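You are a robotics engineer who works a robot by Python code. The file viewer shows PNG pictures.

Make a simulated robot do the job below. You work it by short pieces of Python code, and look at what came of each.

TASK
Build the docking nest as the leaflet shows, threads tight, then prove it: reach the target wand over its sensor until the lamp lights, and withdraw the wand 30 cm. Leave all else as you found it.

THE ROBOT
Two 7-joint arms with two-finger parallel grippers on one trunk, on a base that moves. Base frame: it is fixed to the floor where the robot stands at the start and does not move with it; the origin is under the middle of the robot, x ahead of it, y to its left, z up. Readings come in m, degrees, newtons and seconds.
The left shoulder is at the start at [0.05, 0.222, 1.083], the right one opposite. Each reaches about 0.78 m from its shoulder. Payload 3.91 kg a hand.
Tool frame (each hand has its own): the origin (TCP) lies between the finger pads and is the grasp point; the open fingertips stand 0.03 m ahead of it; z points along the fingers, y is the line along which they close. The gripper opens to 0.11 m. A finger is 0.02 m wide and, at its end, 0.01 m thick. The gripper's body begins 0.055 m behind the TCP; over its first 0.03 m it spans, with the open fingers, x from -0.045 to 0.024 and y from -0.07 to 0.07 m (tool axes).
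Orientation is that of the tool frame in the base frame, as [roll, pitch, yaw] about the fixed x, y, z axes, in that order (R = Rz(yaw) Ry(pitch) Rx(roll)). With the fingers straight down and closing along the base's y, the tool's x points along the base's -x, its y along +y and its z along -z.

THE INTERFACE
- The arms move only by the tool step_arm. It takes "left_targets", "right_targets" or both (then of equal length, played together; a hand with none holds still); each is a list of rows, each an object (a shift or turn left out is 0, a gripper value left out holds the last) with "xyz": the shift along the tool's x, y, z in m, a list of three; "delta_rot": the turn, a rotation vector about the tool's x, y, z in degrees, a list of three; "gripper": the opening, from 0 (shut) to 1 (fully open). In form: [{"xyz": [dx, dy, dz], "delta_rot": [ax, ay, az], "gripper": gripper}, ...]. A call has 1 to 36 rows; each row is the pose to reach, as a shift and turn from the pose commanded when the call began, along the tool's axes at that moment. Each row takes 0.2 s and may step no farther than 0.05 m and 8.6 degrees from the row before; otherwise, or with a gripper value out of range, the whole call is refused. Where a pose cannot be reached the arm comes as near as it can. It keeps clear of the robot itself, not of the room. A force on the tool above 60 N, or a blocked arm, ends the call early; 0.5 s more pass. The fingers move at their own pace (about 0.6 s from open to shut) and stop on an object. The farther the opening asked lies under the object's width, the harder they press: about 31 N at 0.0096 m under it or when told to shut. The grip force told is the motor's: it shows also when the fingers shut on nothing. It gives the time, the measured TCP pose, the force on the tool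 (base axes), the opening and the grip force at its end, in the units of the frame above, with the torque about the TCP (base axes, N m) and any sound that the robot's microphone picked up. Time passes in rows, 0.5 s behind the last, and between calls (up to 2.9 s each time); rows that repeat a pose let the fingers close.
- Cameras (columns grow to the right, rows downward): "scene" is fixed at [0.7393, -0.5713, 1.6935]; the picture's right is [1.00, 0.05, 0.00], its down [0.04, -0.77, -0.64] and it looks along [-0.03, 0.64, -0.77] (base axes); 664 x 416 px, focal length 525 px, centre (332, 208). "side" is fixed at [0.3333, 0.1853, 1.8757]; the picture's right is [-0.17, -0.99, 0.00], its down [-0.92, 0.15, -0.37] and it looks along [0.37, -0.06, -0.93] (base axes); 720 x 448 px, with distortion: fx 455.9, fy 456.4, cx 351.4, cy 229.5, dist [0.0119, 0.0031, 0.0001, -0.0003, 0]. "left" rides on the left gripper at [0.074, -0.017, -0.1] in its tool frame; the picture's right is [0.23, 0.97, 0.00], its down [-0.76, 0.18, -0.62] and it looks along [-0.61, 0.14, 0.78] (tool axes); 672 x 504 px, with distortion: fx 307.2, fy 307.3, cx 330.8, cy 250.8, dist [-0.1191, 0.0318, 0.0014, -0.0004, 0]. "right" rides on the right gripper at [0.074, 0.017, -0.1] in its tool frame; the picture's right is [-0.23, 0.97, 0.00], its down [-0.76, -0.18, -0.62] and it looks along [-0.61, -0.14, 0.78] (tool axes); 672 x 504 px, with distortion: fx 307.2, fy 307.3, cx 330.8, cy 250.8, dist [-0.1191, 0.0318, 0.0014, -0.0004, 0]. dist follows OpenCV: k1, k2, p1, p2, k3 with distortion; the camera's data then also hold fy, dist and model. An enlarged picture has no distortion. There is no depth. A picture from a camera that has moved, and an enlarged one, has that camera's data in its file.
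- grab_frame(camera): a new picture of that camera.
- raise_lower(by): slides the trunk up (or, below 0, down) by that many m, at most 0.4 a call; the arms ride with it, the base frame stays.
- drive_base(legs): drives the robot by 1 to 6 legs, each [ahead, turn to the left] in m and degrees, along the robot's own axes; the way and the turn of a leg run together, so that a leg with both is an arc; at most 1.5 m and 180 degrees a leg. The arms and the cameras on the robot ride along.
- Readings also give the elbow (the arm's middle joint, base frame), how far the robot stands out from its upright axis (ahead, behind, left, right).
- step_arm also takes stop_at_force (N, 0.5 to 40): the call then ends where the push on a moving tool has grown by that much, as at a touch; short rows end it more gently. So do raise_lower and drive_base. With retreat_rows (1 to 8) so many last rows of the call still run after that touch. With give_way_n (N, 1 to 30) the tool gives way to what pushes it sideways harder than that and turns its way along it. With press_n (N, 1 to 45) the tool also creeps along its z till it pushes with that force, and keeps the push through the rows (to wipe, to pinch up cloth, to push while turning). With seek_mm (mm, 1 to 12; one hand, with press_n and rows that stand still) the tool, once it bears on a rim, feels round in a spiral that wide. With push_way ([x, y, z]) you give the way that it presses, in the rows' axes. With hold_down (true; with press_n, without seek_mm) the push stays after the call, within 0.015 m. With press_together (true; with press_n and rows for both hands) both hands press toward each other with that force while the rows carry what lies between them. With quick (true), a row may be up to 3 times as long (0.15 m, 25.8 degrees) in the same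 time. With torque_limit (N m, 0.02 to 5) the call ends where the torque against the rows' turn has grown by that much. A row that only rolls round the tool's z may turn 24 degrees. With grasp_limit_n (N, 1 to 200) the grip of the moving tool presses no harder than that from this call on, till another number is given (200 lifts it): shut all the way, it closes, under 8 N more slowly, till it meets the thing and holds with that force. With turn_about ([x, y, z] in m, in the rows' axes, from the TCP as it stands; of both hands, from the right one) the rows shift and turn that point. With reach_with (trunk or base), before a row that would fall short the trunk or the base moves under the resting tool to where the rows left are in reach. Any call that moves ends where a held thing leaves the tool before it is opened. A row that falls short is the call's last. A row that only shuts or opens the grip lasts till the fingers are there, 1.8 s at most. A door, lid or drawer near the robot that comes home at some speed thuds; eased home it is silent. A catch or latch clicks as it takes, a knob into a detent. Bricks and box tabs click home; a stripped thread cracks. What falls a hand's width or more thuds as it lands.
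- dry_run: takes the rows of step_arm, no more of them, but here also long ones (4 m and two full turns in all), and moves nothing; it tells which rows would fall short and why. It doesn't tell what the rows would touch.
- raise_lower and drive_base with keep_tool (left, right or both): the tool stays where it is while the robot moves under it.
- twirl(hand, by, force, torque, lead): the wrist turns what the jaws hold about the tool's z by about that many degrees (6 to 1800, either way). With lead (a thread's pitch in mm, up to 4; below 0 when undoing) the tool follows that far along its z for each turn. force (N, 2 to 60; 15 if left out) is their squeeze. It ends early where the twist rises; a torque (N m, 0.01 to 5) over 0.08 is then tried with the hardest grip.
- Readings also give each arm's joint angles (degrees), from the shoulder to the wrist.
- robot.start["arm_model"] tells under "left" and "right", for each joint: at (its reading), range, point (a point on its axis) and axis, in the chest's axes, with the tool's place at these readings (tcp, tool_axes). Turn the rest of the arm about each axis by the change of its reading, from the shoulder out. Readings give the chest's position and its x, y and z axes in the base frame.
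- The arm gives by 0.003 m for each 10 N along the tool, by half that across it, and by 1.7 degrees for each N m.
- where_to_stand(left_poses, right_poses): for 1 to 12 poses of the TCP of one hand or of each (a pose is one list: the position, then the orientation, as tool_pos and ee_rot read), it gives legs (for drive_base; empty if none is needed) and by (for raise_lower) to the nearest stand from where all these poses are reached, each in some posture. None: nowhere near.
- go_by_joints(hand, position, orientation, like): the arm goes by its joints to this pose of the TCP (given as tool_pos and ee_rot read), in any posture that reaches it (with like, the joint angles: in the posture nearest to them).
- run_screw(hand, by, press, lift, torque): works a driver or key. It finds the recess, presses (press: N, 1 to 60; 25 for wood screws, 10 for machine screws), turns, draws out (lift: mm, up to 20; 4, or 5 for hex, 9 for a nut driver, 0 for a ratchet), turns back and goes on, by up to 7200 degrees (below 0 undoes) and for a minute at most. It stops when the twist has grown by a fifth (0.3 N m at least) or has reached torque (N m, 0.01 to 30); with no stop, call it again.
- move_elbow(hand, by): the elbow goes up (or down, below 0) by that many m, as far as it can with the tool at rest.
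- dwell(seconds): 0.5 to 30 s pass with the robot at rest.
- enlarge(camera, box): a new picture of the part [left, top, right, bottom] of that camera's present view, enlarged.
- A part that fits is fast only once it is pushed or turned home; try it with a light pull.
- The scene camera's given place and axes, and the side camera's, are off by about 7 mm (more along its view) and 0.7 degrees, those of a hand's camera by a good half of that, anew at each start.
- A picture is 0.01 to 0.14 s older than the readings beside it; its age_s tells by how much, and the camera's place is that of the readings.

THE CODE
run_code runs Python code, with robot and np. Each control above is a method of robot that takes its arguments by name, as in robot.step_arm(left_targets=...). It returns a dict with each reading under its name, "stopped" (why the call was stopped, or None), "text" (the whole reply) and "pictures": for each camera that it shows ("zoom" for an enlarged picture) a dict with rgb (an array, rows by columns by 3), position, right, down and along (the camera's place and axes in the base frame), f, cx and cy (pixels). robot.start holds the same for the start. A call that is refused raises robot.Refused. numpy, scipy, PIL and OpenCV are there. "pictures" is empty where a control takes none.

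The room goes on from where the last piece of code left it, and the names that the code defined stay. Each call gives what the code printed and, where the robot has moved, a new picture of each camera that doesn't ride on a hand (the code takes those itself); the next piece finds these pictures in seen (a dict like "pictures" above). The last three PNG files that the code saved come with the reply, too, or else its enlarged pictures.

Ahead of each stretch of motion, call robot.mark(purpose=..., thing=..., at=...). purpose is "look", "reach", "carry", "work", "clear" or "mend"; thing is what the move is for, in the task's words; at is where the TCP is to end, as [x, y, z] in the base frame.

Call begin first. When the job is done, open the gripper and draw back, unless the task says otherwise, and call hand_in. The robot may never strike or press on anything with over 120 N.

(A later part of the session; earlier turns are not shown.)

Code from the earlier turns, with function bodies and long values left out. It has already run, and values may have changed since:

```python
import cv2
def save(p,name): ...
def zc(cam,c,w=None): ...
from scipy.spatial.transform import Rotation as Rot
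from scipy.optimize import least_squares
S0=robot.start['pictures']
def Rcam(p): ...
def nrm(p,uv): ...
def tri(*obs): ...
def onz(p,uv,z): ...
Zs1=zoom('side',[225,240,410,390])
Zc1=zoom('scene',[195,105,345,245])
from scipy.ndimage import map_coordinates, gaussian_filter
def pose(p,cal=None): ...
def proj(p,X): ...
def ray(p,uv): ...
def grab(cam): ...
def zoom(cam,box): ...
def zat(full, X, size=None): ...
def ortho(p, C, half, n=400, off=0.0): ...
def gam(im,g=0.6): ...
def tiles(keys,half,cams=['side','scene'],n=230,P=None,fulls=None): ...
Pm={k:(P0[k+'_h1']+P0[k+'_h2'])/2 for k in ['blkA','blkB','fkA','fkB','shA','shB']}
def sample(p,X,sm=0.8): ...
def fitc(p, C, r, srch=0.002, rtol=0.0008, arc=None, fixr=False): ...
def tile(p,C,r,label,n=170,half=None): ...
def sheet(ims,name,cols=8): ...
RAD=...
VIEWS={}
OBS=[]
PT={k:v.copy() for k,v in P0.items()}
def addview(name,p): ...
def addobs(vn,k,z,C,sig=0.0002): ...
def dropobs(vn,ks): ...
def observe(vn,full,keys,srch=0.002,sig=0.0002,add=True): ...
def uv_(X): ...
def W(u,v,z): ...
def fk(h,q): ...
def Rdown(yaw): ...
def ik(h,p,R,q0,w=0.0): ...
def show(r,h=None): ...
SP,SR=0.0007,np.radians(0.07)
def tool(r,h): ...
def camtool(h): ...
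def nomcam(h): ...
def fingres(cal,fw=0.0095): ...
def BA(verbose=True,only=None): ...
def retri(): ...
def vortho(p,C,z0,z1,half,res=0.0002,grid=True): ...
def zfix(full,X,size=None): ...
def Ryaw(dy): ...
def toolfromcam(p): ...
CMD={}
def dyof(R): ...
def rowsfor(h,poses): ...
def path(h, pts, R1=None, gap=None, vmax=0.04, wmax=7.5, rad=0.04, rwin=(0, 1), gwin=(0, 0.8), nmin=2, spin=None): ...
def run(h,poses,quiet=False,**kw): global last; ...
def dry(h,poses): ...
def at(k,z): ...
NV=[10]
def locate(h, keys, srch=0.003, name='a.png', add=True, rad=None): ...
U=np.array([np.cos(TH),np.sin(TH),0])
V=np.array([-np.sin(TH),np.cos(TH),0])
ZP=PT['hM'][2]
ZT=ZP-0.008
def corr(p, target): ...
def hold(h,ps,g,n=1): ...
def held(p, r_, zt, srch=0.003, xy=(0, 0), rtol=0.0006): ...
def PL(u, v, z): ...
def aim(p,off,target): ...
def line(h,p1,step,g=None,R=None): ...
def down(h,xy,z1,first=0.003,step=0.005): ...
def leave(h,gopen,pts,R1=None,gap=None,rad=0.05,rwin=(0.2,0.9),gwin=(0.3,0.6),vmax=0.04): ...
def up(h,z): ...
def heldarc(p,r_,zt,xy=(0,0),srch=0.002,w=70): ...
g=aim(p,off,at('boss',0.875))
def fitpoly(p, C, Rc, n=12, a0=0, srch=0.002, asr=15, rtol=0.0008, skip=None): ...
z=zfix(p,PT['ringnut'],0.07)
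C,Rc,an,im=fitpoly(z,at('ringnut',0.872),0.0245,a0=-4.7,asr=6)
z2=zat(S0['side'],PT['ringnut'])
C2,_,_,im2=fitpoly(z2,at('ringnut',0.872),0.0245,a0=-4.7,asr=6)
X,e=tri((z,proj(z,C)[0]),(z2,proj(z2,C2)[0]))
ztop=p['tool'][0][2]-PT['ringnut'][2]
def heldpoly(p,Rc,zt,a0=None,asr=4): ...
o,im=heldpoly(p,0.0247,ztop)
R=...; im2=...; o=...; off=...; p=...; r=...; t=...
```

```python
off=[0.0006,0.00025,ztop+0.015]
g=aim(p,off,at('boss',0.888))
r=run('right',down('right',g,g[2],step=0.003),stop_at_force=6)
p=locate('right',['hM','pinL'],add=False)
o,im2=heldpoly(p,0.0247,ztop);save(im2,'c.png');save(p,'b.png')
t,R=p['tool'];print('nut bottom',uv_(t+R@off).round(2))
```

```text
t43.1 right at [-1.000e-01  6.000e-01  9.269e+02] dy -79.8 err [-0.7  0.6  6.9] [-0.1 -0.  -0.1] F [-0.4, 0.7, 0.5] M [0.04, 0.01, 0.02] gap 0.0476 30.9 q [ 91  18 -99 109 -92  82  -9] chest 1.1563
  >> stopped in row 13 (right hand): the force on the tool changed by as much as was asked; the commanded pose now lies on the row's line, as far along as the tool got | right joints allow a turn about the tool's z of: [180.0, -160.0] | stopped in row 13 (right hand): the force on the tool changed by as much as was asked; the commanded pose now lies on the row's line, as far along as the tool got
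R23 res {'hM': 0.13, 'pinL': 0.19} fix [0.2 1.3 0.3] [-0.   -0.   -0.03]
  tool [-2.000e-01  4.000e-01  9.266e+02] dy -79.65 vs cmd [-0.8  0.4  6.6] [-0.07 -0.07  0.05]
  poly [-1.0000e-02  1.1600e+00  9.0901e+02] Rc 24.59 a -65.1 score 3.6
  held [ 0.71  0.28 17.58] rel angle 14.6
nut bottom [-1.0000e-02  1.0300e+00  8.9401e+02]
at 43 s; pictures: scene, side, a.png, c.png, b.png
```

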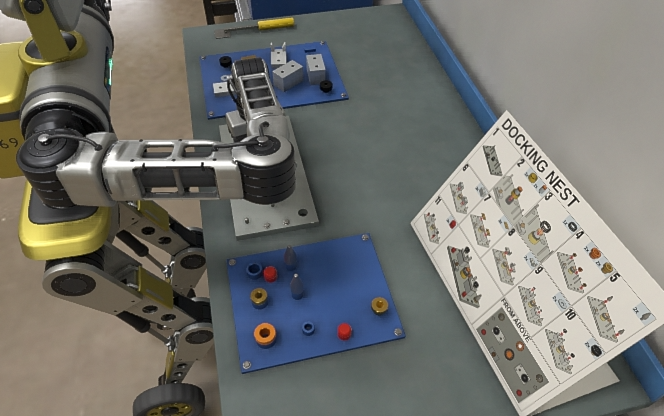

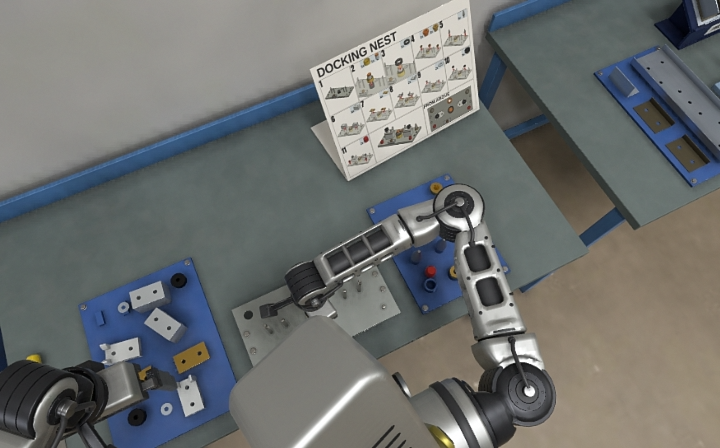

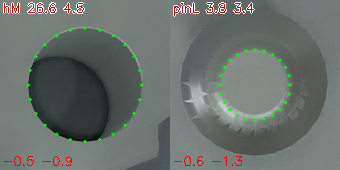

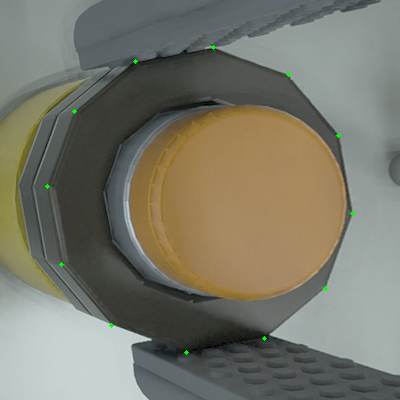

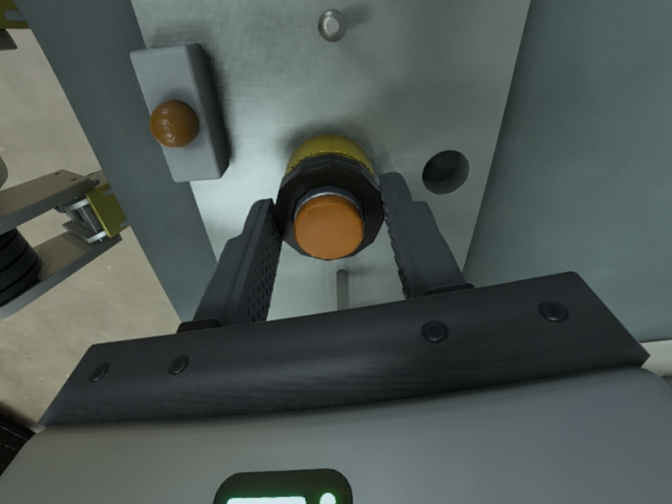

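```python
CMD['right'][0][2]=p['tool'][0][2]
def roll(h,angles,shift=np.zeros(3)):
    p0,R0,_=CMD[h];return [(p0+shift,R0@Rot.from_rotvec([0,0,np.radians(a)]).as_matrix(),None) for a in angles]
robot.mark(purpose='work',thing='ring nut: screw it down tight',at=at('boss',0.922).tolist())
r=run('right',roll('right',[0,8,28,51,74,97,120,143,160,168],-0.0008*V),press_n=5,torque_limit=0.3)
print(r['text'])
p=grab('right');save(p,'b.png')
for k in ['boss','hM','hR','hL','studL','studR','pinL','pinR','pegR','pegL']:print(k,proj(p,PT[k]).round())
```

```text
t45.6 right at [ 2.000e-01 -1.900e+00  9.263e+02] dy 112.2 err [-0.4 -1.1 -0.3] [-0.   0.  -0.1] F [0.2, 2.5, 2.1] M [-0.05, 0.04, 0.07] gap 0.0476 31.4 q [ 87  18 -94 109 -95  86 159] chest 1.1563
  >> None | right joints allow a turn about the tool's z of: [10.0, -330.0]
clock: 45.6
left_tool_pos: [0.4044, 0.4972, 1.2082]
left_ee_rot: [180.0, 0.0, -163.8]
left_force: [-1.0, -0.3, -0.2]
left_moment: [-0.01, -0.02, 0.01]
left_finger_gap: 0.11
left_gripper_force: 0.1
left_joint angles: [0.9, 122.8, 34.9, 116.8, -44.0, 101.4, -138.0]
left_elbow: [0.1482, 0.602, 1.328]
right_tool_pos: [0.5577, 0.2269, 0.9263]
right_ee_rot: [180.0, 0.0, -51.7]
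right_force: [0.2, 2.5, 2.1]
right_moment: [-0.05, 0.04, 0.07]
right_finger_gap: 0.0476
right_gripper_force: 31.4
right_joint angles: [86.7, 18.5, -94.3, 109.2, -94.8, 85.9, 159.0]
right_elbow: [0.6245, -0.0497, 1.1399]
right joints allow a turn about the tool's z of: [10.0, -330.0]
trunk travel left (down, up): [-0.398, 0.085]
robot x, y, heading: [0.2164, 0.1361, 16.3]
stands out: [0.414, 0.293, 0.541, 0.35]
chest position: [0.2155, 0.1393, 1.1563]
chest axes: [[0.96, 0.28, 0.0], [-0.28, 0.96, -0.0003], [-0.0001, 0.0002, 1.0]]
boss [[330. 208.]]
hM [[211. 165.]]
hR [[ 151. -429.]]
hL [[227. 327.]]
studL [[291. 418.]]
studR [[ 425. -356.]]
pinL [[300. 351.]]
pinR [[353.  31.]]
pegR [[ 621. -274.]]
pegL [[367. 354.]]
at 46 s; pictures: scene, side, b.png
```

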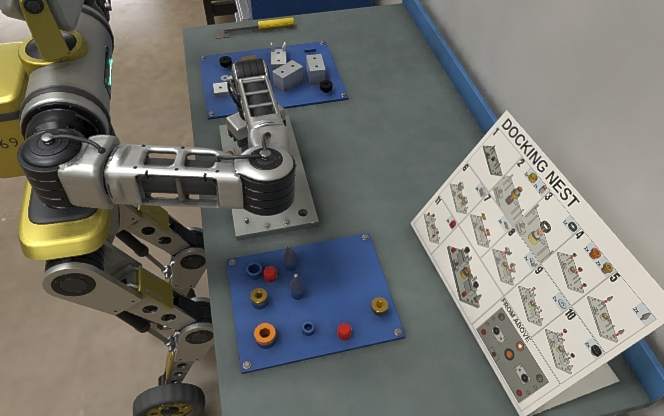

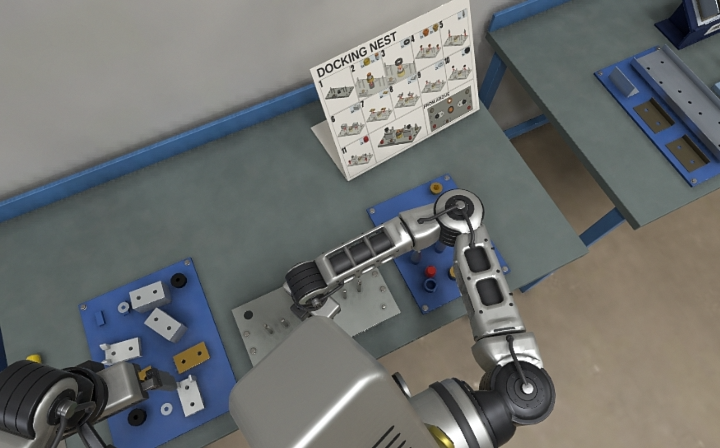

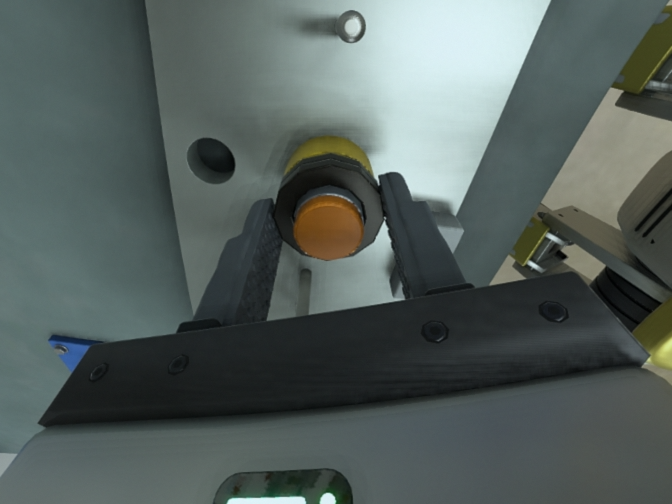

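```python
p=locate('right',['hM','pinR'],add=False)
o,im2=heldpoly(p,0.0247,ztop)
t,R=p['tool'];print('nut bottom',uv_(t+R@np.array([o[0],o[1],ztop+0.015])).round(2))
z=zfix(p,PT['sensorT'],0.05);C,r_,s=fitc(z,PT['sensorT']-[0,0,0.0012],0.0143,0.002,0.0005);print(uv_(C).round(2),r_)
save(np.hstack([im2,tile(z,C,r_,'sensor',400)]),'c.png')
save(gam(zfix(p,at('boss',0.89),0.06)['rgb'],0.5),'b.png')
```

```text
R24 res {'hM': 0.22, 'pinR': 0.1} fix [-0.5  0.7  1.1] [0.05 0.01 0.03]
  tool [ 3.000e-01 -3.000e-01  9.254e+02] dy 112.25 vs cmd [-0.3  0.4 -1.2] [ 0.   -0.03 -0.05]
  poly [ 3.3000e-01 -1.1800e+00  9.0785e+02] Rc 24.61 a 127.0 score 3.5
  held [ 0.79  0.32 17.58] rel angle 14.7
nut bottom [ 3.4000e-01 -1.1900e+00  8.9285e+02]
[ 2.2000e-01 -4.2000e-01  9.1864e+02] 0.014360000533647202
at 46 s; pictures: a.png, c.png, b.png
```

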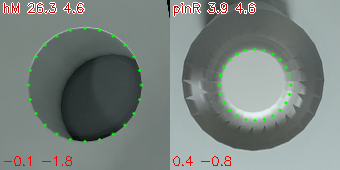

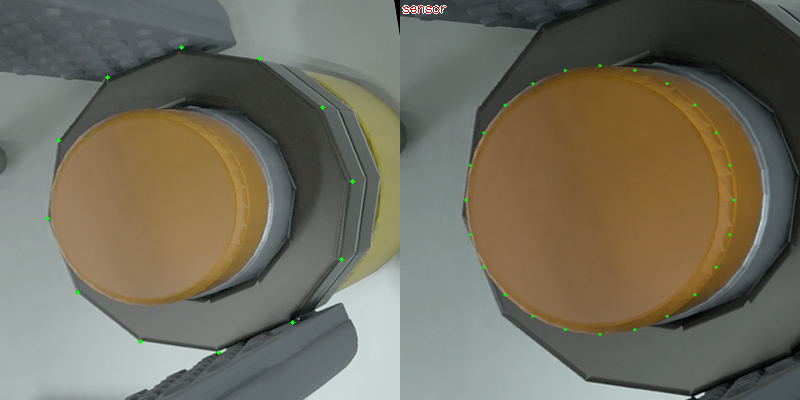

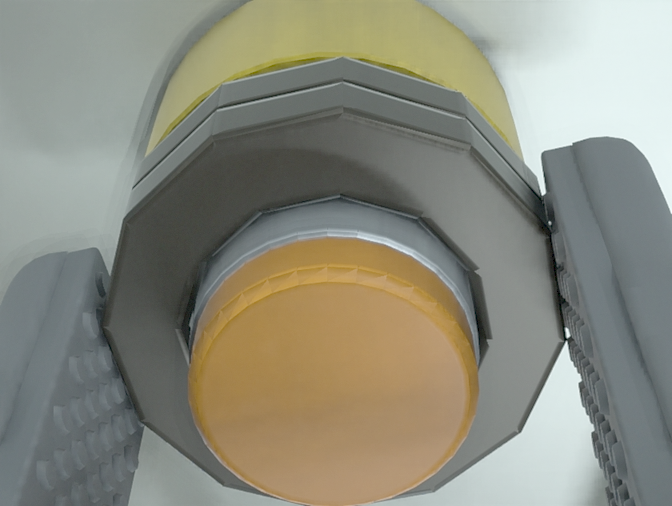

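```python
r=robot.twirl(hand='right',by=1080,force=15,torque=0.6,lead=2.0);last=r
show(r,'right')
p=grab('right');save(p,'b.png')
for k in ['boss','hM','hR','hL','studL','studR','pinL','pinR','pegR','pegL']:print(k,proj(p,PT[k]).round())
print(dyof(tool(r,'right')[1]),uv_(tool(r,'right')[0]))
```

```text
{'stopped': 'the twist at the wrist rose to the torque asked for', 'clock': 121.8, 'right_tool_pos': [0.5568, 0.2282, 0.9196], 'right_ee_rot': [-180.0, -0.3, 4.1], 'right_force': [-0.3, -0.4, -1.1], 'right_mean force': [0.12, 0.21, 0.1], 'right_moment': [0.03, 0.01, -0.01], 'right_finger_gap': 0.0733, 'right_gripper_force': 0.1, 'right_joint angles': [75.2, 18.2, -83.7, 109.2, -103.1, 96.1, 101.5], 'right_elbow': [0.6137, -0.0524, 1.0838], 'chest position': [0.2155, 0.1391, 1.1563]}
  >> fingers rolled: 1018.0 | strokes: 8 | stopped: the twist at the wrist rose to the torque asked for
boss [[328. 211.]]
hM [[265.  59.]]
hR [[ 646. -156.]]
hL [[ 64. 191.]]
studL [[ 96. 357.]]
studR [[717. 145.]]
pinL [[174. 299.]]
pinR [[524. 167.]]
pegR [[614. 179.]]
pegL [[187. 327.]]
168.01999999999998 [-3.22774870e-01 -3.71930191e-01  9.19600000e+02]
at 122 s; pictures: scene, side, b.png
```

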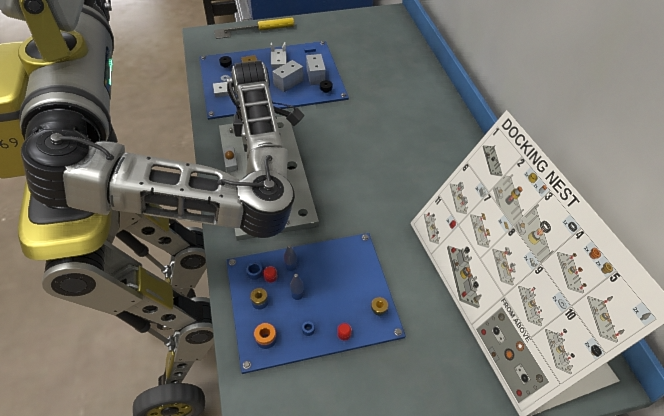

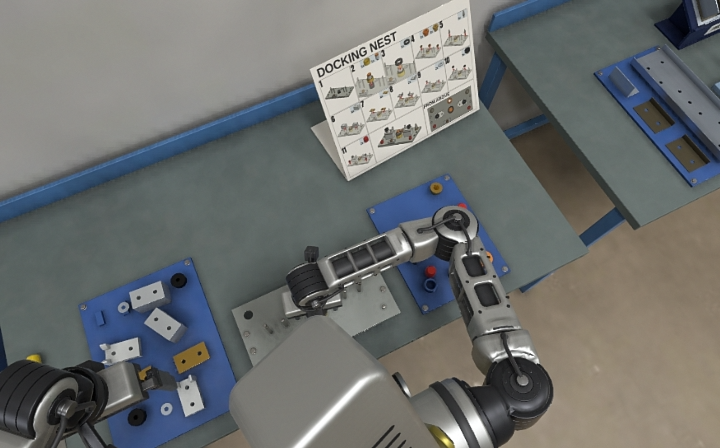

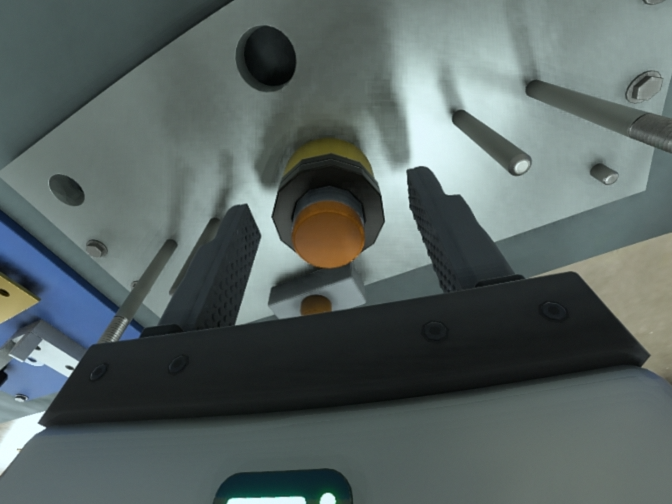

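```python
def resync(h,r,dy=None):
    t,R=tool(r,h);CMD[h]=[t,Ryaw(dyof(R) if dy is None else dy),r[h+'_finger_gap']/0.11]
resync('right',r)
p=locate('right',['hM','hL','pinR'],add=False)
z=zfix(p,at('boss',0.904),0.07)
for zz in(0.9035,0.905):
    C,Rc,an,im=fitpoly(z,at('boss',zz),0.0247,a0=0,asr=15,srch=0.0015,rtol=0.0004)
save(im,'c.png')
save(gam(zfix(p,at('boss',0.89),0.06)['rgb'],0.5),'b.png')
```

```text
R25 res {'hM': 0.1, 'hL': 0.11, 'pinR': 0.09} fix [ 0.5 -0.1  1.4] [ 0.03  0.01 -0.01]
  tool [-3.0e-01  0.0e+00  9.2e+02] dy 168.23 vs cmd [-0.   0.4  0.4] [ 0.05 -0.37  0.21]
  poly [ 5.000e-01 -3.400e-01  9.035e+02] Rc 24.75 a 2.4 score 4.1
  poly [ 1.34e+00 -7.60e-01  9.05e+02] Rc 24.43 a 2.4 score 4.1
at 122 s; pictures: a.png, c.png, b.png
```

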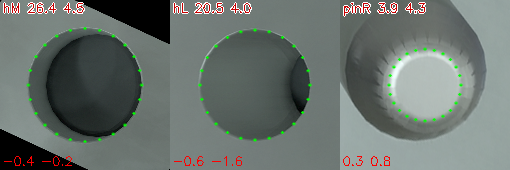

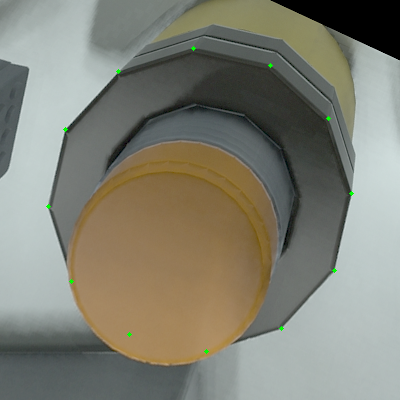

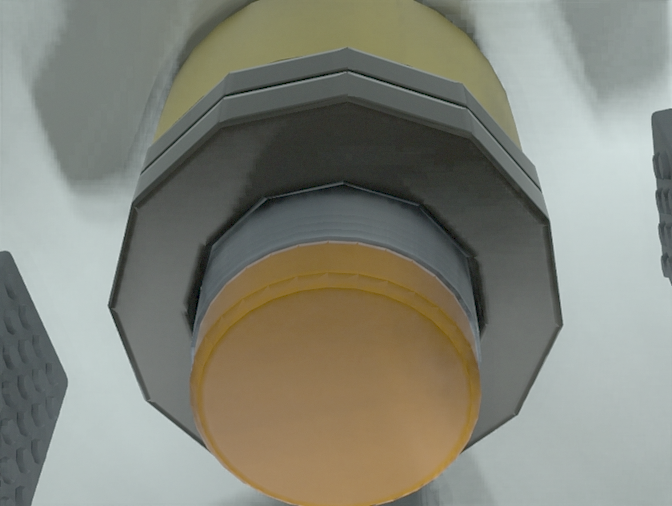

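```python
# more plate landmarks from the stored enlargements
for k,(a,b) in {'tP1':((148,281),(311,49)),'tP2':((167,331),(262,57)),'tP3':((532,101),(381,347)),'tP4':((556,146),(323,357))}.items():
    X=tri((Zs1,a),(Zc1,b))[0];X[2]=ZP+0.0012;X=onz(Zs1,a,ZP+0.003);X[2]=ZP+0.0012;RAD[k]=0.0069
    C,r_,s=fitc(Zs1,X,0.0069,0.002,0.0005);PT[k]=C;print(k,uv_(C).round(1),r_)
PT['pegL']=PL(-0.053,0.14,ZP+0.012);PT['pegR']=PL(-0.053,-0.14,ZP+0.012);RAD['pegL']=RAD['pegR']=0.0025
PT['sensorE']=at('boss',0.9186);RAD['sensorE']=0.01435
RAD['lp1']=RAD['lp2']=0.0025
def visible(p,k,gap,hr=0.0,hz=(0.0,0.05)):
    h=p['cam'];t,R=toolfromcam(p);o,_=pose(p)
    a=np.linspace(0,2*np.pi,8,endpoint=False);Q=PT[k]+(RAD[k]+0.001)*(np.cos(a)[:,None]*U+np.sin(a)[:,None]*V)
    uv=proj(p,Q);_,Rc=pose(p);Y=(Q-o)@Rc
    if (Y[:,2]<0.02).any() or (np.abs(Y[:,:2]/Y[:,2:])>1.4).any():return False
    if (uv[:,0]<3).any() or (uv[:,0]>668).any() or (uv[:,1]<3).any():return False
    lim=345-(uv[:,0]-90)*0.155 if h=='right' else 259+(uv[:,0]-100)*0.15
    if (uv[:,1]>lim-8).any():return False
    s=np.linspace(0.05,0.995,150)[:,None,None];P=((o+s*(Q-o))-t)@R
    x,y,z=P[...,0],np.abs(P[...,1]),P[...,2]
    hit=(np.abs(x)<0.012)&(y>gap/2-0.001)&(y<gap/2+np.where(z>0.012,0.011,0.018))&(z<0.031)
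    if hr>0:hit|=(np.hypot(x,y)<hr)&(z>hz[0])&(z<hz[1])
    return not hit.any()
LM=set(['hL','hM','hR','pinL','pinR','studL','studR','pegL','pegR','sensorE','tP1','tP2','tP3','tP4','tR1','tR2','tR3','tR4','tL1','tL2','tL3','tL4','bush1','bush2','bushO','lp1','lp2','washer2']+[k+s for k in Pm for s in('_h1','_h2')])
def loc(h,hr=0.0,hz=(0.0,0.05),skip=(),nmax=7,name='a.png',srch=0.003):
    p=grab(h);NV[0]+=1;vn='%s%d'%(h[0].upper(),NV[0]);gap=last[h+'_finger_gap'];o,_=pose(p)
    keys=sorted([k for k in LM if k not in skip and visible(p,k,gap,hr,hz)],key=lambda k:np.linalg.norm(PT[k]-o))[:nmax]
    ims=observe(vn,p,keys,srch);ob=[o for o in OBS if o[0]==vn];dropobs(vn,keys)
    while True:
        def f(x):
            p['fix']=x;o,R=pose(p);res=[]
            for _,k,n,sg in ob:
                Y=(PT[k]-o)@R;res+=list((Y[:2]/Y[2]-n)*Y[2]/sg)
            return np.r_[res,x/np.array([SP]*3+[SR]*3)]
        s=least_squares(f,np.zeros(6),x_scale=0.001,loss='soft_l1',f_scale=1.5)
        e=np.linalg.norm(f(s.x)[:-6].reshape(-1,2),axis=1)
        if len(ob)>2 and e.max()>3:print('  drop',ob[e.argmax()][1],round(e.max()*ob[e.argmax()][3]*1000,1));ob.pop(e.argmax())
        else:break
    p['fix']=s.x;VIEWS[vn]['fix']=s.x.copy();p['ob']=ob
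    t,R=toolfromcam(p);p['tool']=(t,R);p['vn']=vn;d=t-CMD[h][0]
    print(vn,'res',{o[1]:round(float(x*o[3]*1000),2) for o,x in zip(ob,e)},'fix',(s.x[:3]*1000).round(1))
    print('  tool',np.round(uv_(t),1).tolist(),'dy %.2f'%dyof(R),'vs cmd',np.round([d@U*1000,d@V*1000,d[2]*1000],1),np.degrees(Rot.from_matrix(R@CMD[h][1].T).as_rotvec()).round(2))
    if ims and name:sheet(ims,name)
    return p
np.set_printoptions(suppress=True)
CMD['right'][1]=Ryaw(168.1)
robot.mark(purpose='reach',thing='orange bush',at=at('bushO',0.905).tolist())
ps=path('right',[up('right',1.01),at('bushO',1.01),at('bushO',0.935)],Ryaw(-45),gap=0.050,gwin=(0.3,0.6),rwin=(0.1,0.88),rad=0.05,wmax=8.3)
dry('right',ps)
r=run('right',ps);p=loc('right');save(p,'b.png')
```

```text
tP1 [ 25.8 157.9 866.5] 0.00669601978840203
tP2 [-14.1 157.9 866.5] 0.006589573511623257
tP3 [  25.7 -157.7  866.5] 0.006741786305235726
tP4 [ -14.2 -158.   866.5] 0.0066132571805674716
26 every row is in reach
t127.4 right at [ -55.3 -399.7  933.8] dy -45.0 err [ 0.1 -0.2 -1.2] [ 0.1 -0.2  0. ] F [0.5, -0.3, 0.0] M [0.0, -0.01, -0.03] gap 0.0502 0.0 q [  70   98  -78  124  -92   81 -108] chest 1.1566
  >> None | right joints allow a turn about the tool's z of: [280.0, -60.0]
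R26 res {'lp2': 0.06, 'bush1': 0.09, 'bushO': 0.06, 'tR3': 0.16} fix [-0.5  0.5  0.4]
  tool [-54.2, -399.0, 934.1] dy -44.87 vs cmd [ 1.1  0.4 -0.9] [ 0.28 -0.16  0.13]
at 127 s; pictures: scene, side, a.png, b.png
```

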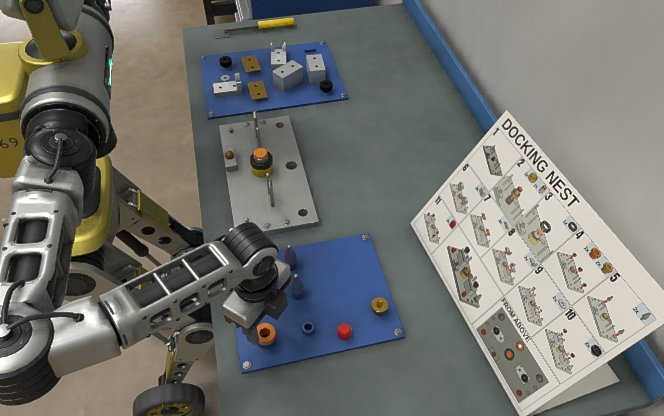

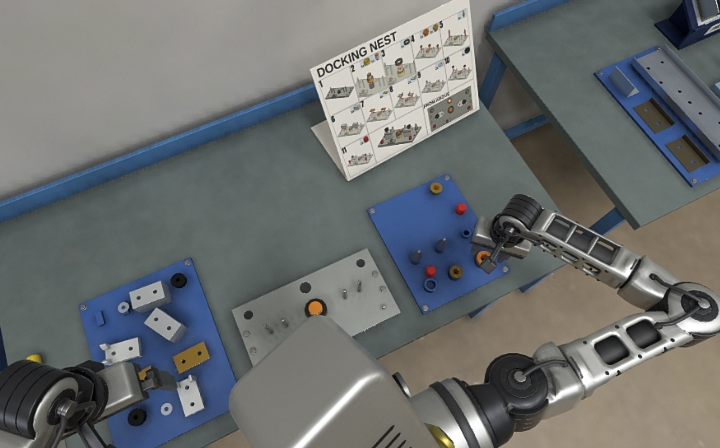

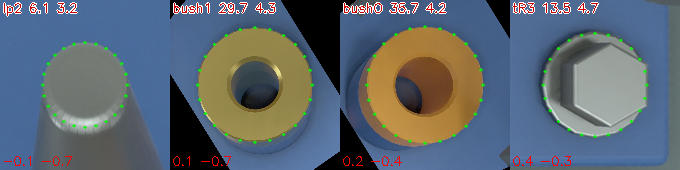

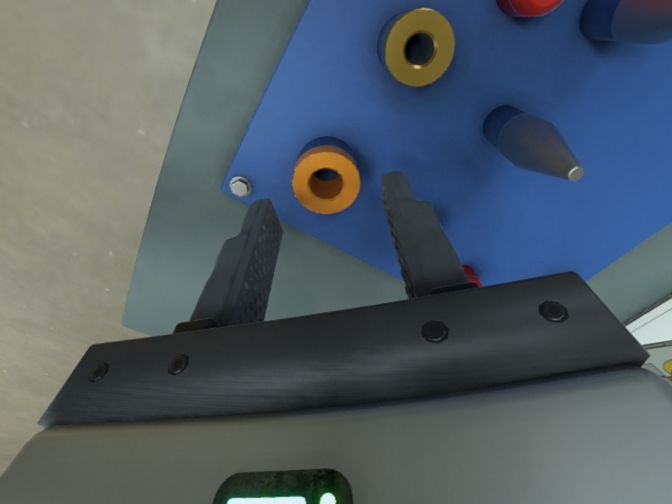

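```python
def pick(h,p,k,ztcp,r_,zedge=None,grip=0.0,**kw):
    r=run(h,hold(h,path(h,[aim(p,[0,0,0],at(k,ztcp))],vmax=0.02),grip),**kw)
    LM.discard(k)
    p=loc(h,hr=r_+0.002,name=None)
    ze=p['tool'][0][2]-(PT[k][2] if zedge is None else zedge)
    o,im=held(p,r_,ze);save(im,'c.png')
    return r,p,o
def carry(h,off,tgt,ztrav,R1=None,rad=0.05,rwin=(0.15,0.85)):
    R=CMD[h][1] if R1 is None else R1
    T=np.array(tgt)-R@np.array(off)
    return run(h,path(h,[up(h,ztrav),[T[0],T[1],ztrav],T],R1,rad=rad,rwin=rwin))
r,p,o=pick('right',p,'bushO',0.9053,0.0179)
if abs(o[0])<0.002 and r['right_finger_gap']>0.03:
    robot.mark(purpose='carry',thing='orange bush into the middle hole',at=at('hM',ZP+0.032).tolist())
    off=np.array([o[0],o[1],o[2]+0.0237])
    r=carry('right',off,at('hM',ZP+0.005),1.015)
    p=loc('right',hr=0.02);o2,im=held(p,0.0179,o[2]);save(im,'c.png');save(p,'b.png')
    t,R=p['tool'];print('shank end',uv_(t+R@off).round(2),uv_(PT['hM']).round(2))
```

```text
t128.7 right at [ -55.6 -400.5  907.7] dy -44.5 err [ 0.8 -0.6  1.5] [ 0.4 -0.2  0.5] F [-0.9, 0.6, 0.6] M [-0.04, -0.01, -0.02] gap 0.035 31.5 q [  67   97  -81  123  -96   76 -108] chest 1.1566
  >> None | right joints allow a turn about the tool's z of: [280.0, -60.0]
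R27 res {'lp2': 0.08, 'tR3': 0.11} fix [-0.5  0.1 -0.5]
  tool [-55.2, -399.5, 906.5] dy -44.44 vs cmd [1.2 0.4 0.3] [ 0.23 -0.19  0.56]
  held [ 0.17  0.11 23.5 ] dia 35.75 score 3.8
t132.7 right at [ 65.4  -0.7 917.5] dy -44.6 err [ 0.5 -0.4  0. ] [-0.  -0.2  0.4] F [-0.3, 0.2, -1.3] M [0.05, 0.03, -0.04] gap 0.035 31.2 q [  80   16  -86   95 -100   91  -57] chest 1.1518
  >> None | right joints allow a turn about the tool's z of: [240.0, -110.0]
  drop tP4 1.6
R28 res {'sensorE': 0.06, 'pinR': 0.25, 'pegR': 0.4, 'tR4': 0.16} fix [-0.3 -0.3  0.8]
  tool [64.5, -0.1, 918.0] dy -44.58 vs cmd [-0.4  0.2  0.5] [ 0.01 -0.1   0.42]
  held [ 0.18  0.12 23.5 ] dia 35.73 score 3.2
shank end [ 64.54   0.13 870.83] [ 64.83  -0.04 865.28]
at 133 s; pictures: scene, side, a.png, c.png, b.png
```

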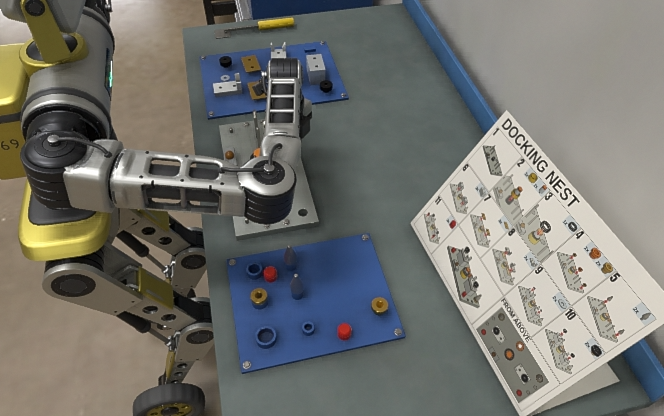

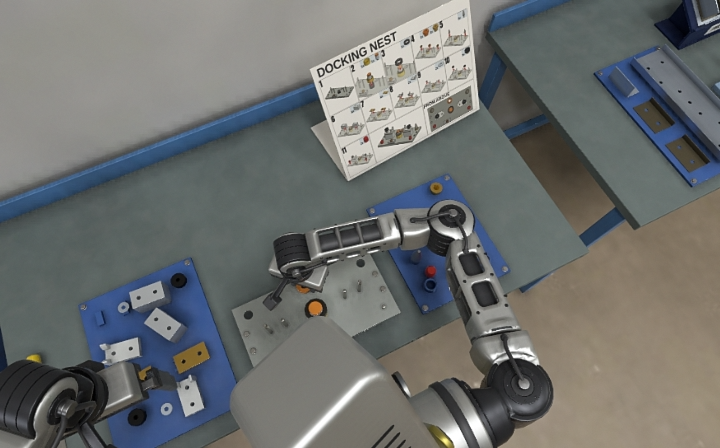

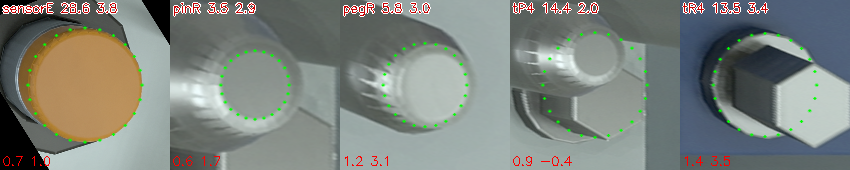

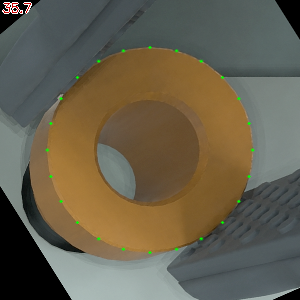

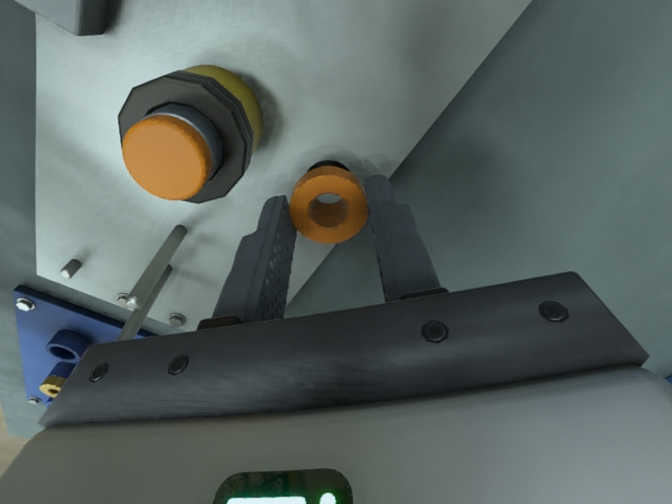

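```python
def insert(h,p,off,tgt,over=0.005,F=18,step=0.004,hr=0.02,skip=(),first=0.002):
    g=aim(p,off,np.array(tgt)-[0,0,over])
    r=run(h,down(h,g,g[2],first=first,step=step),stop_at_force=F)
    p2=loc(h,hr=hr,skip=skip)
    if r['stopped']:CMD[h][0][2]=p2['tool'][0][2]-max(0,r[h+'_force'][2])*0.0003
    t,R=p2['tool'];print('  end at',uv_(t+R@np.array(off)).round(2),'want',uv_(np.array(tgt)).round(2))
    return r,p2
LM-={'tP4','pegR','pegL'}
CMD['right'][1]=Ryaw(-44.6)
r,p=insert('right',p,off,at('hM',ZP-0.014))
o2,im=held(p,0.0179,o[2]);save(im,'c.png');save(p,'b.png')
```

```text
t134.3 right at [ 65.9  -0.8 897.1] dy -44.6 err [ 0.8 -0.4  4.2] [ 0.2 -0.2  0. ] F [-0.4, -1.8, 8.9] M [-0.04, 0.01, 0.01] gap 0.035 30.9 q [  78   16  -88   94 -102   89  -58] chest 1.1521
  >> None | right joints allow a turn about the tool's z of: [240.0, -110.0]
R29 res {'sensorE': 0.07} fix [-1.1  0.4 -0.3]
  tool [65.1, -0.7, 898.5] dy -44.55 vs cmd [-0.1 -0.3  5.6] [ 0.14 -0.4   0.05]
  end at [ 65.37  -0.49 851.32] want [ 64.83  -0.04 851.28]
  held [ 0.15  0.1  23.5 ] dia 35.74 score 3.2
at 134 s; pictures: scene, side, a.png, c.png, b.png
```

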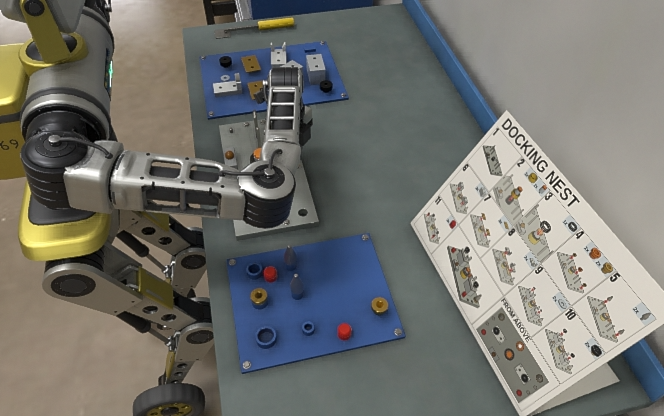

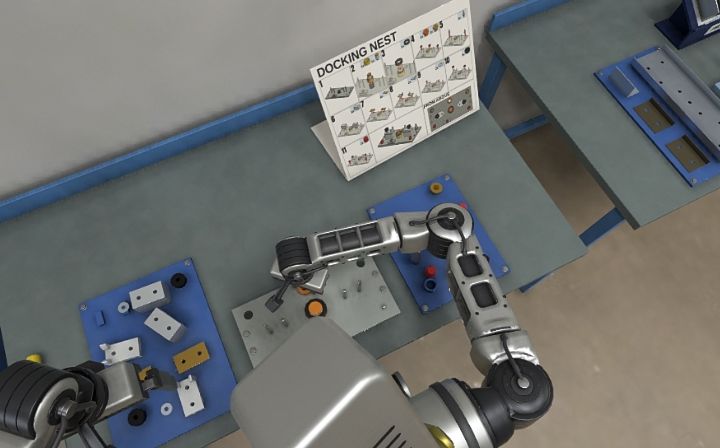

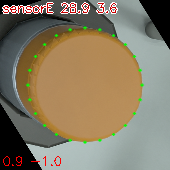

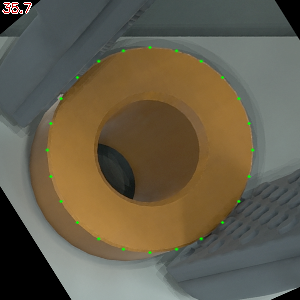

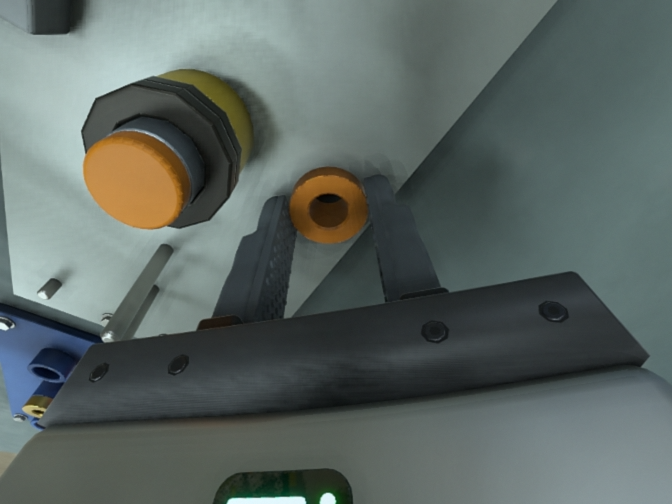

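```python
robot.mark(purpose='work',thing='orange bush: press it home',at=at('hM',0.898).tolist())
r=run('right',hold('right',[],None,6),press_n=25)
print(r['text'])
p=loc('right',hr=0.02)
t,R=p['tool'];print('  end at',uv_(t+R@np.array(off)).round(2))
o2,im=held(p,0.0179,o[2]);save(im,'c.png')
```

```text
t135.7 right at [ 65.1  -0.9 895.7] dy -44.5 err [-0.1 -0.5  2.8] [-0.1 -0.3  0.1] F [-1.4, -4.9, 25.0] M [-0.27, 0.19, 0.04] gap 0.035 30.7 q [  78   16  -88   93 -102   89  -58] chest 1.1531
  >> None | right joints allow a turn about the tool's z of: [240.0, -110.0]
clock: 135.7
left_tool_pos: [0.4035, 0.4948, 1.2074]
left_ee_rot: [180.0, 0.1, -163.8]
left_force: [0.2, -0.2, 0.2]
left_mean force: [0.0, 0.17, 0.15]
left_moment: [0.01, 0.0, -0.02]
left_finger_gap: 0.11
left_gripper_force: 0.1
left_joint angles: [0.9, 123.1, 35.0, 116.3, -43.7, 101.6, -138.2]
left_elbow: [0.1438, 0.6031, 1.3253]
right_tool_pos: [0.6198, 0.2458, 0.8957]
right_ee_rot: [180.0, 0.3, 151.6]
right_force: [-1.4, -4.9, 25.0]
right_mean force: [-1.34, -3.84, 20.48]
right_moment: [-0.27, 0.19, 0.04]
right_finger_gap: 0.035
right_gripper_force: 30.7
right_joint angles: [78.1, 16.0, -88.1, 93.2, -101.7, 89.3, -58.2]
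right_elbow: [0.6145, -0.0405, 1.0923]
right joints allow a turn about the tool's z of: [240.0, -110.0]
trunk travel left (down, up): [-0.398, 0.085]
robot x, y, heading: [0.2164, 0.1361, 16.3]
stands out: [0.474, 0.293, 0.539, 0.34]
chest position: [0.2144, 0.1384, 1.1531]
chest axes: [[0.96, 0.28, 0.0019], [-0.28, 0.96, 0.0003], [-0.0018, -0.0008, 1.0]]
R30 res {'sensorE': 0.05} fix [-0.9  0.   0.1]
  tool [65.0, -0.5, 895.9] dy -44.49 vs cmd [-0.1 -0.1  3. ] [-0.08 -0.31  0.11]
  end at [ 65.21  -0.45 848.75]
  held [-1.41 -0.29 23.51] dia 36.45 score 3.2
at 136 s; pictures: scene, side, a.png, c.png
```

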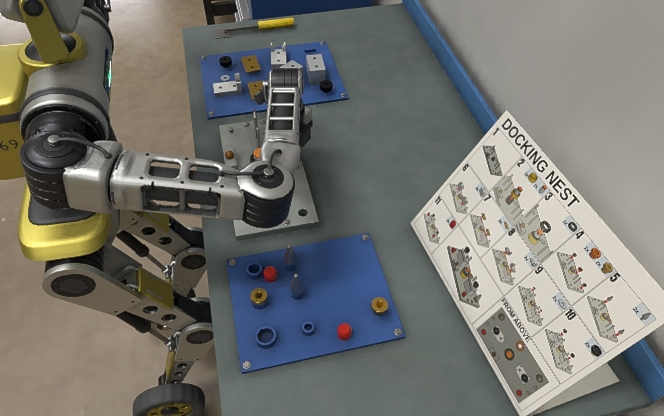

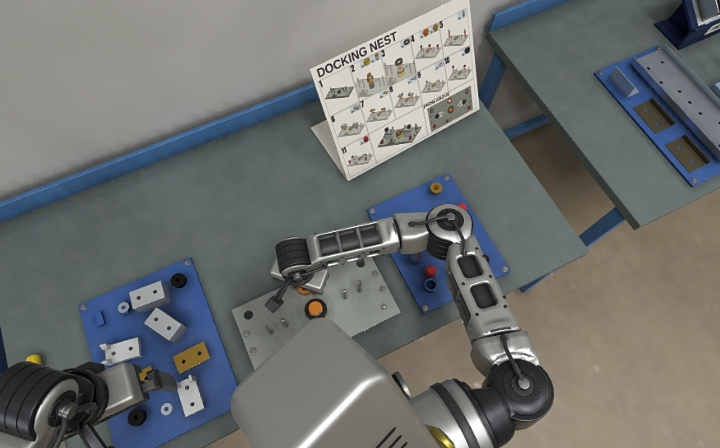

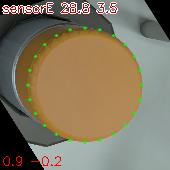

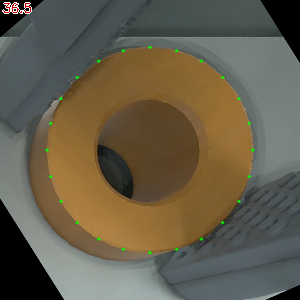

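```python
def release(h,gap,thing):
    robot.mark(purpose='clear',thing=thing,at=(CMD[h][0]+[0,0,0.03]).tolist())
    return run(h,hold(h,[],gap/0.11))
def goto(h,k,zh,ztrav,thing,R1=None,gap=None,zg=None,rwin=(0.15,0.85),rad=0.05):
    X=at(k,zh) if isinstance(k,str) else np.array([k[0],k[1],zh])
    robot.mark(purpose='reach',thing=thing,at=[X[0],X[1],zg or zh])
    return run(h,path(h,[up(h,ztrav),[X[0],X[1],ztrav],X],R1,gap=gap,gwin=(0.3,0.6),rwin=rwin,rad=rad,wmax=8.3))
CMD['right'][0][2]=0.896
r=release('right',0.046,'orange bush')
PT['bushO']=at('hM',ZP+0.0097);LM.discard('hM');LM.add('bushO')
r=goto('right','bush1',0.935,1.0,'brass bush',zg=0.905)
p=loc('right');save(p,'b.png')
```

```text
t137.2 right at [ 65.2  -1.  895.8] dy -44.6 err [-0.  -0.6 -0.2] [-0.  -0.2  0. ] F [0.4, 0.0, -0.1] M [0.04, -0.01, -0.01] gap 0.0461 0.0 q [  78   16  -88   94 -102   89  -58] chest 1.1535
  >> None | right joints allow a turn about the tool's z of: [240.0, -110.0]
t140.5 right at [ -56.  -323.6  922.8] dy -44.6 err [ -1.1   0.9 -12.2] [-0.  -0.2  0. ] F [-0.6, -0.4, -1.3] M [0.02, 0.01, 0.01] gap 0.0461 0.0 q [ 70  88 -80 133 -97  84 -91] chest 1.1535
  >> None | right joints allow a turn about the tool's z of: [260.0, -80.0]
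R31 res {'lp1': 0.1, 'bush1': 0.11} fix [0.  0.2 0.6]
  tool [-56.2, -323.1, 922.4] dy -44.52 vs cmd [ -1.3   1.4 -12.6] [ 0.03 -0.21  0.08]
at 141 s; pictures: scene, side, a.png, b.png
```

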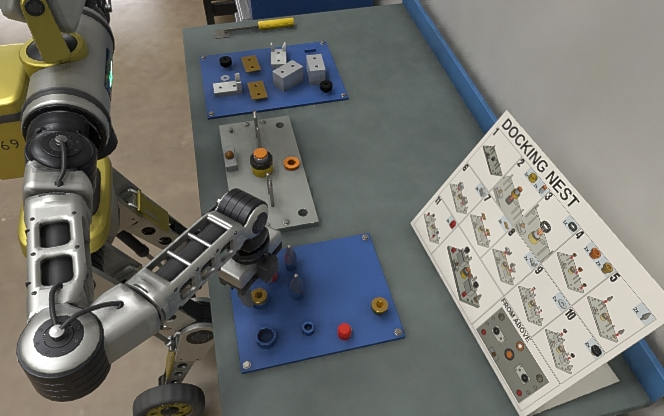

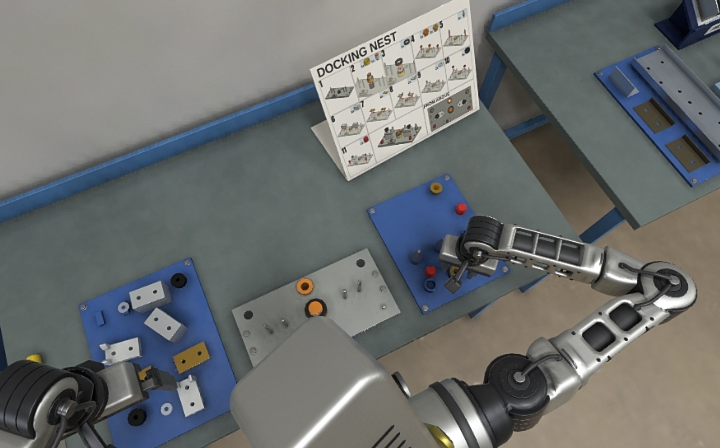

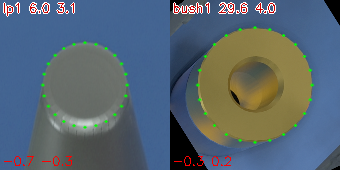

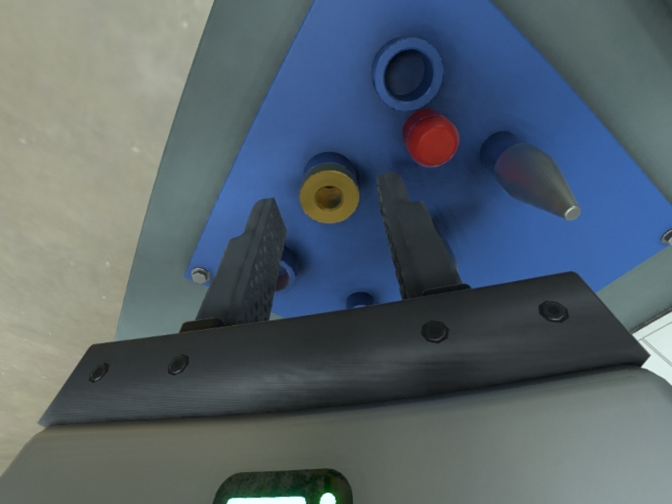

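```python
CMD['right'][0]=p['tool'][0].copy()
r,p,o=pick('right',p,'bush1',0.9053,0.0149)
if abs(o[0])<0.002 and r['right_finger_gap']>0.025:
    robot.mark(purpose='carry',thing='brass bush into the right corner hole',at=at('hR',ZP+0.032).tolist())
    off=np.array([o[0],o[1],o[2]+0.0237])
    r=carry('right',off,at('hR',ZP+0.005),1.005)
    p=loc('right',hr=0.017);o2,im=held(p,0.0149,o[2]);save(im,'c.png');save(p,'b.png')
    t,R=p['tool'];print('shank end',uv_(t+R@off).round(2),uv_(PT['hR']).round(2))
```

```text
t142.2 right at [ -54.5 -324.8  906. ] dy -44.6 err [ 0.4 -0.2  0.7] [-0.  -0.2  0. ] F [-0.2, -1.0, -0.1] M [-0.03, 0.0, -0.01] gap 0.0285 31.3 q [  68   88  -81  132 -100   81  -91] chest 1.1535
  >> None | right joints allow a turn about the tool's z of: [260.0, -80.0]
R32 res {'lp1': 0.04, 'tR3': 0.23} fix [-0.7  0.3  0.6]
  tool [-54.8, -324.7, 905.4] dy -44.47 vs cmd [ 0.1 -0.2  0.1] [-0.06 -0.2   0.13]
  held [ 0.3   0.1  22.46] dia 29.72 score 3.3
t145.1 right at [  62.6 -141.1  916.9] dy -44.6 err [-0.4 -1.   0.5] [-0.  -0.2  0. ] F [0.3, -0.3, -1.3] M [-0.02, 0.0, 0.03] gap 0.0285 31.1 q [  77   42  -83  108 -100   92  -69] chest 1.1536
  >> None | right joints allow a turn about the tool's z of: [250.0, -100.0]
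R33 res {'studR': 0.06, 'tP3': 0.5, 'tR4': 0.34} fix [0.1 1.  0.6]
  tool [62.9, -139.8, 917.3] dy -44.53 vs cmd [-0.1  0.3  0.9] [-0.04 -0.23  0.07]
  held [ 0.3   0.13 22.46] dia 29.69 score 2.8
shank end [  62.9  -139.64  871.18] [  62.81 -139.81  865.29]
at 145 s; pictures: scene, side, a.png, c.png, b.png
```

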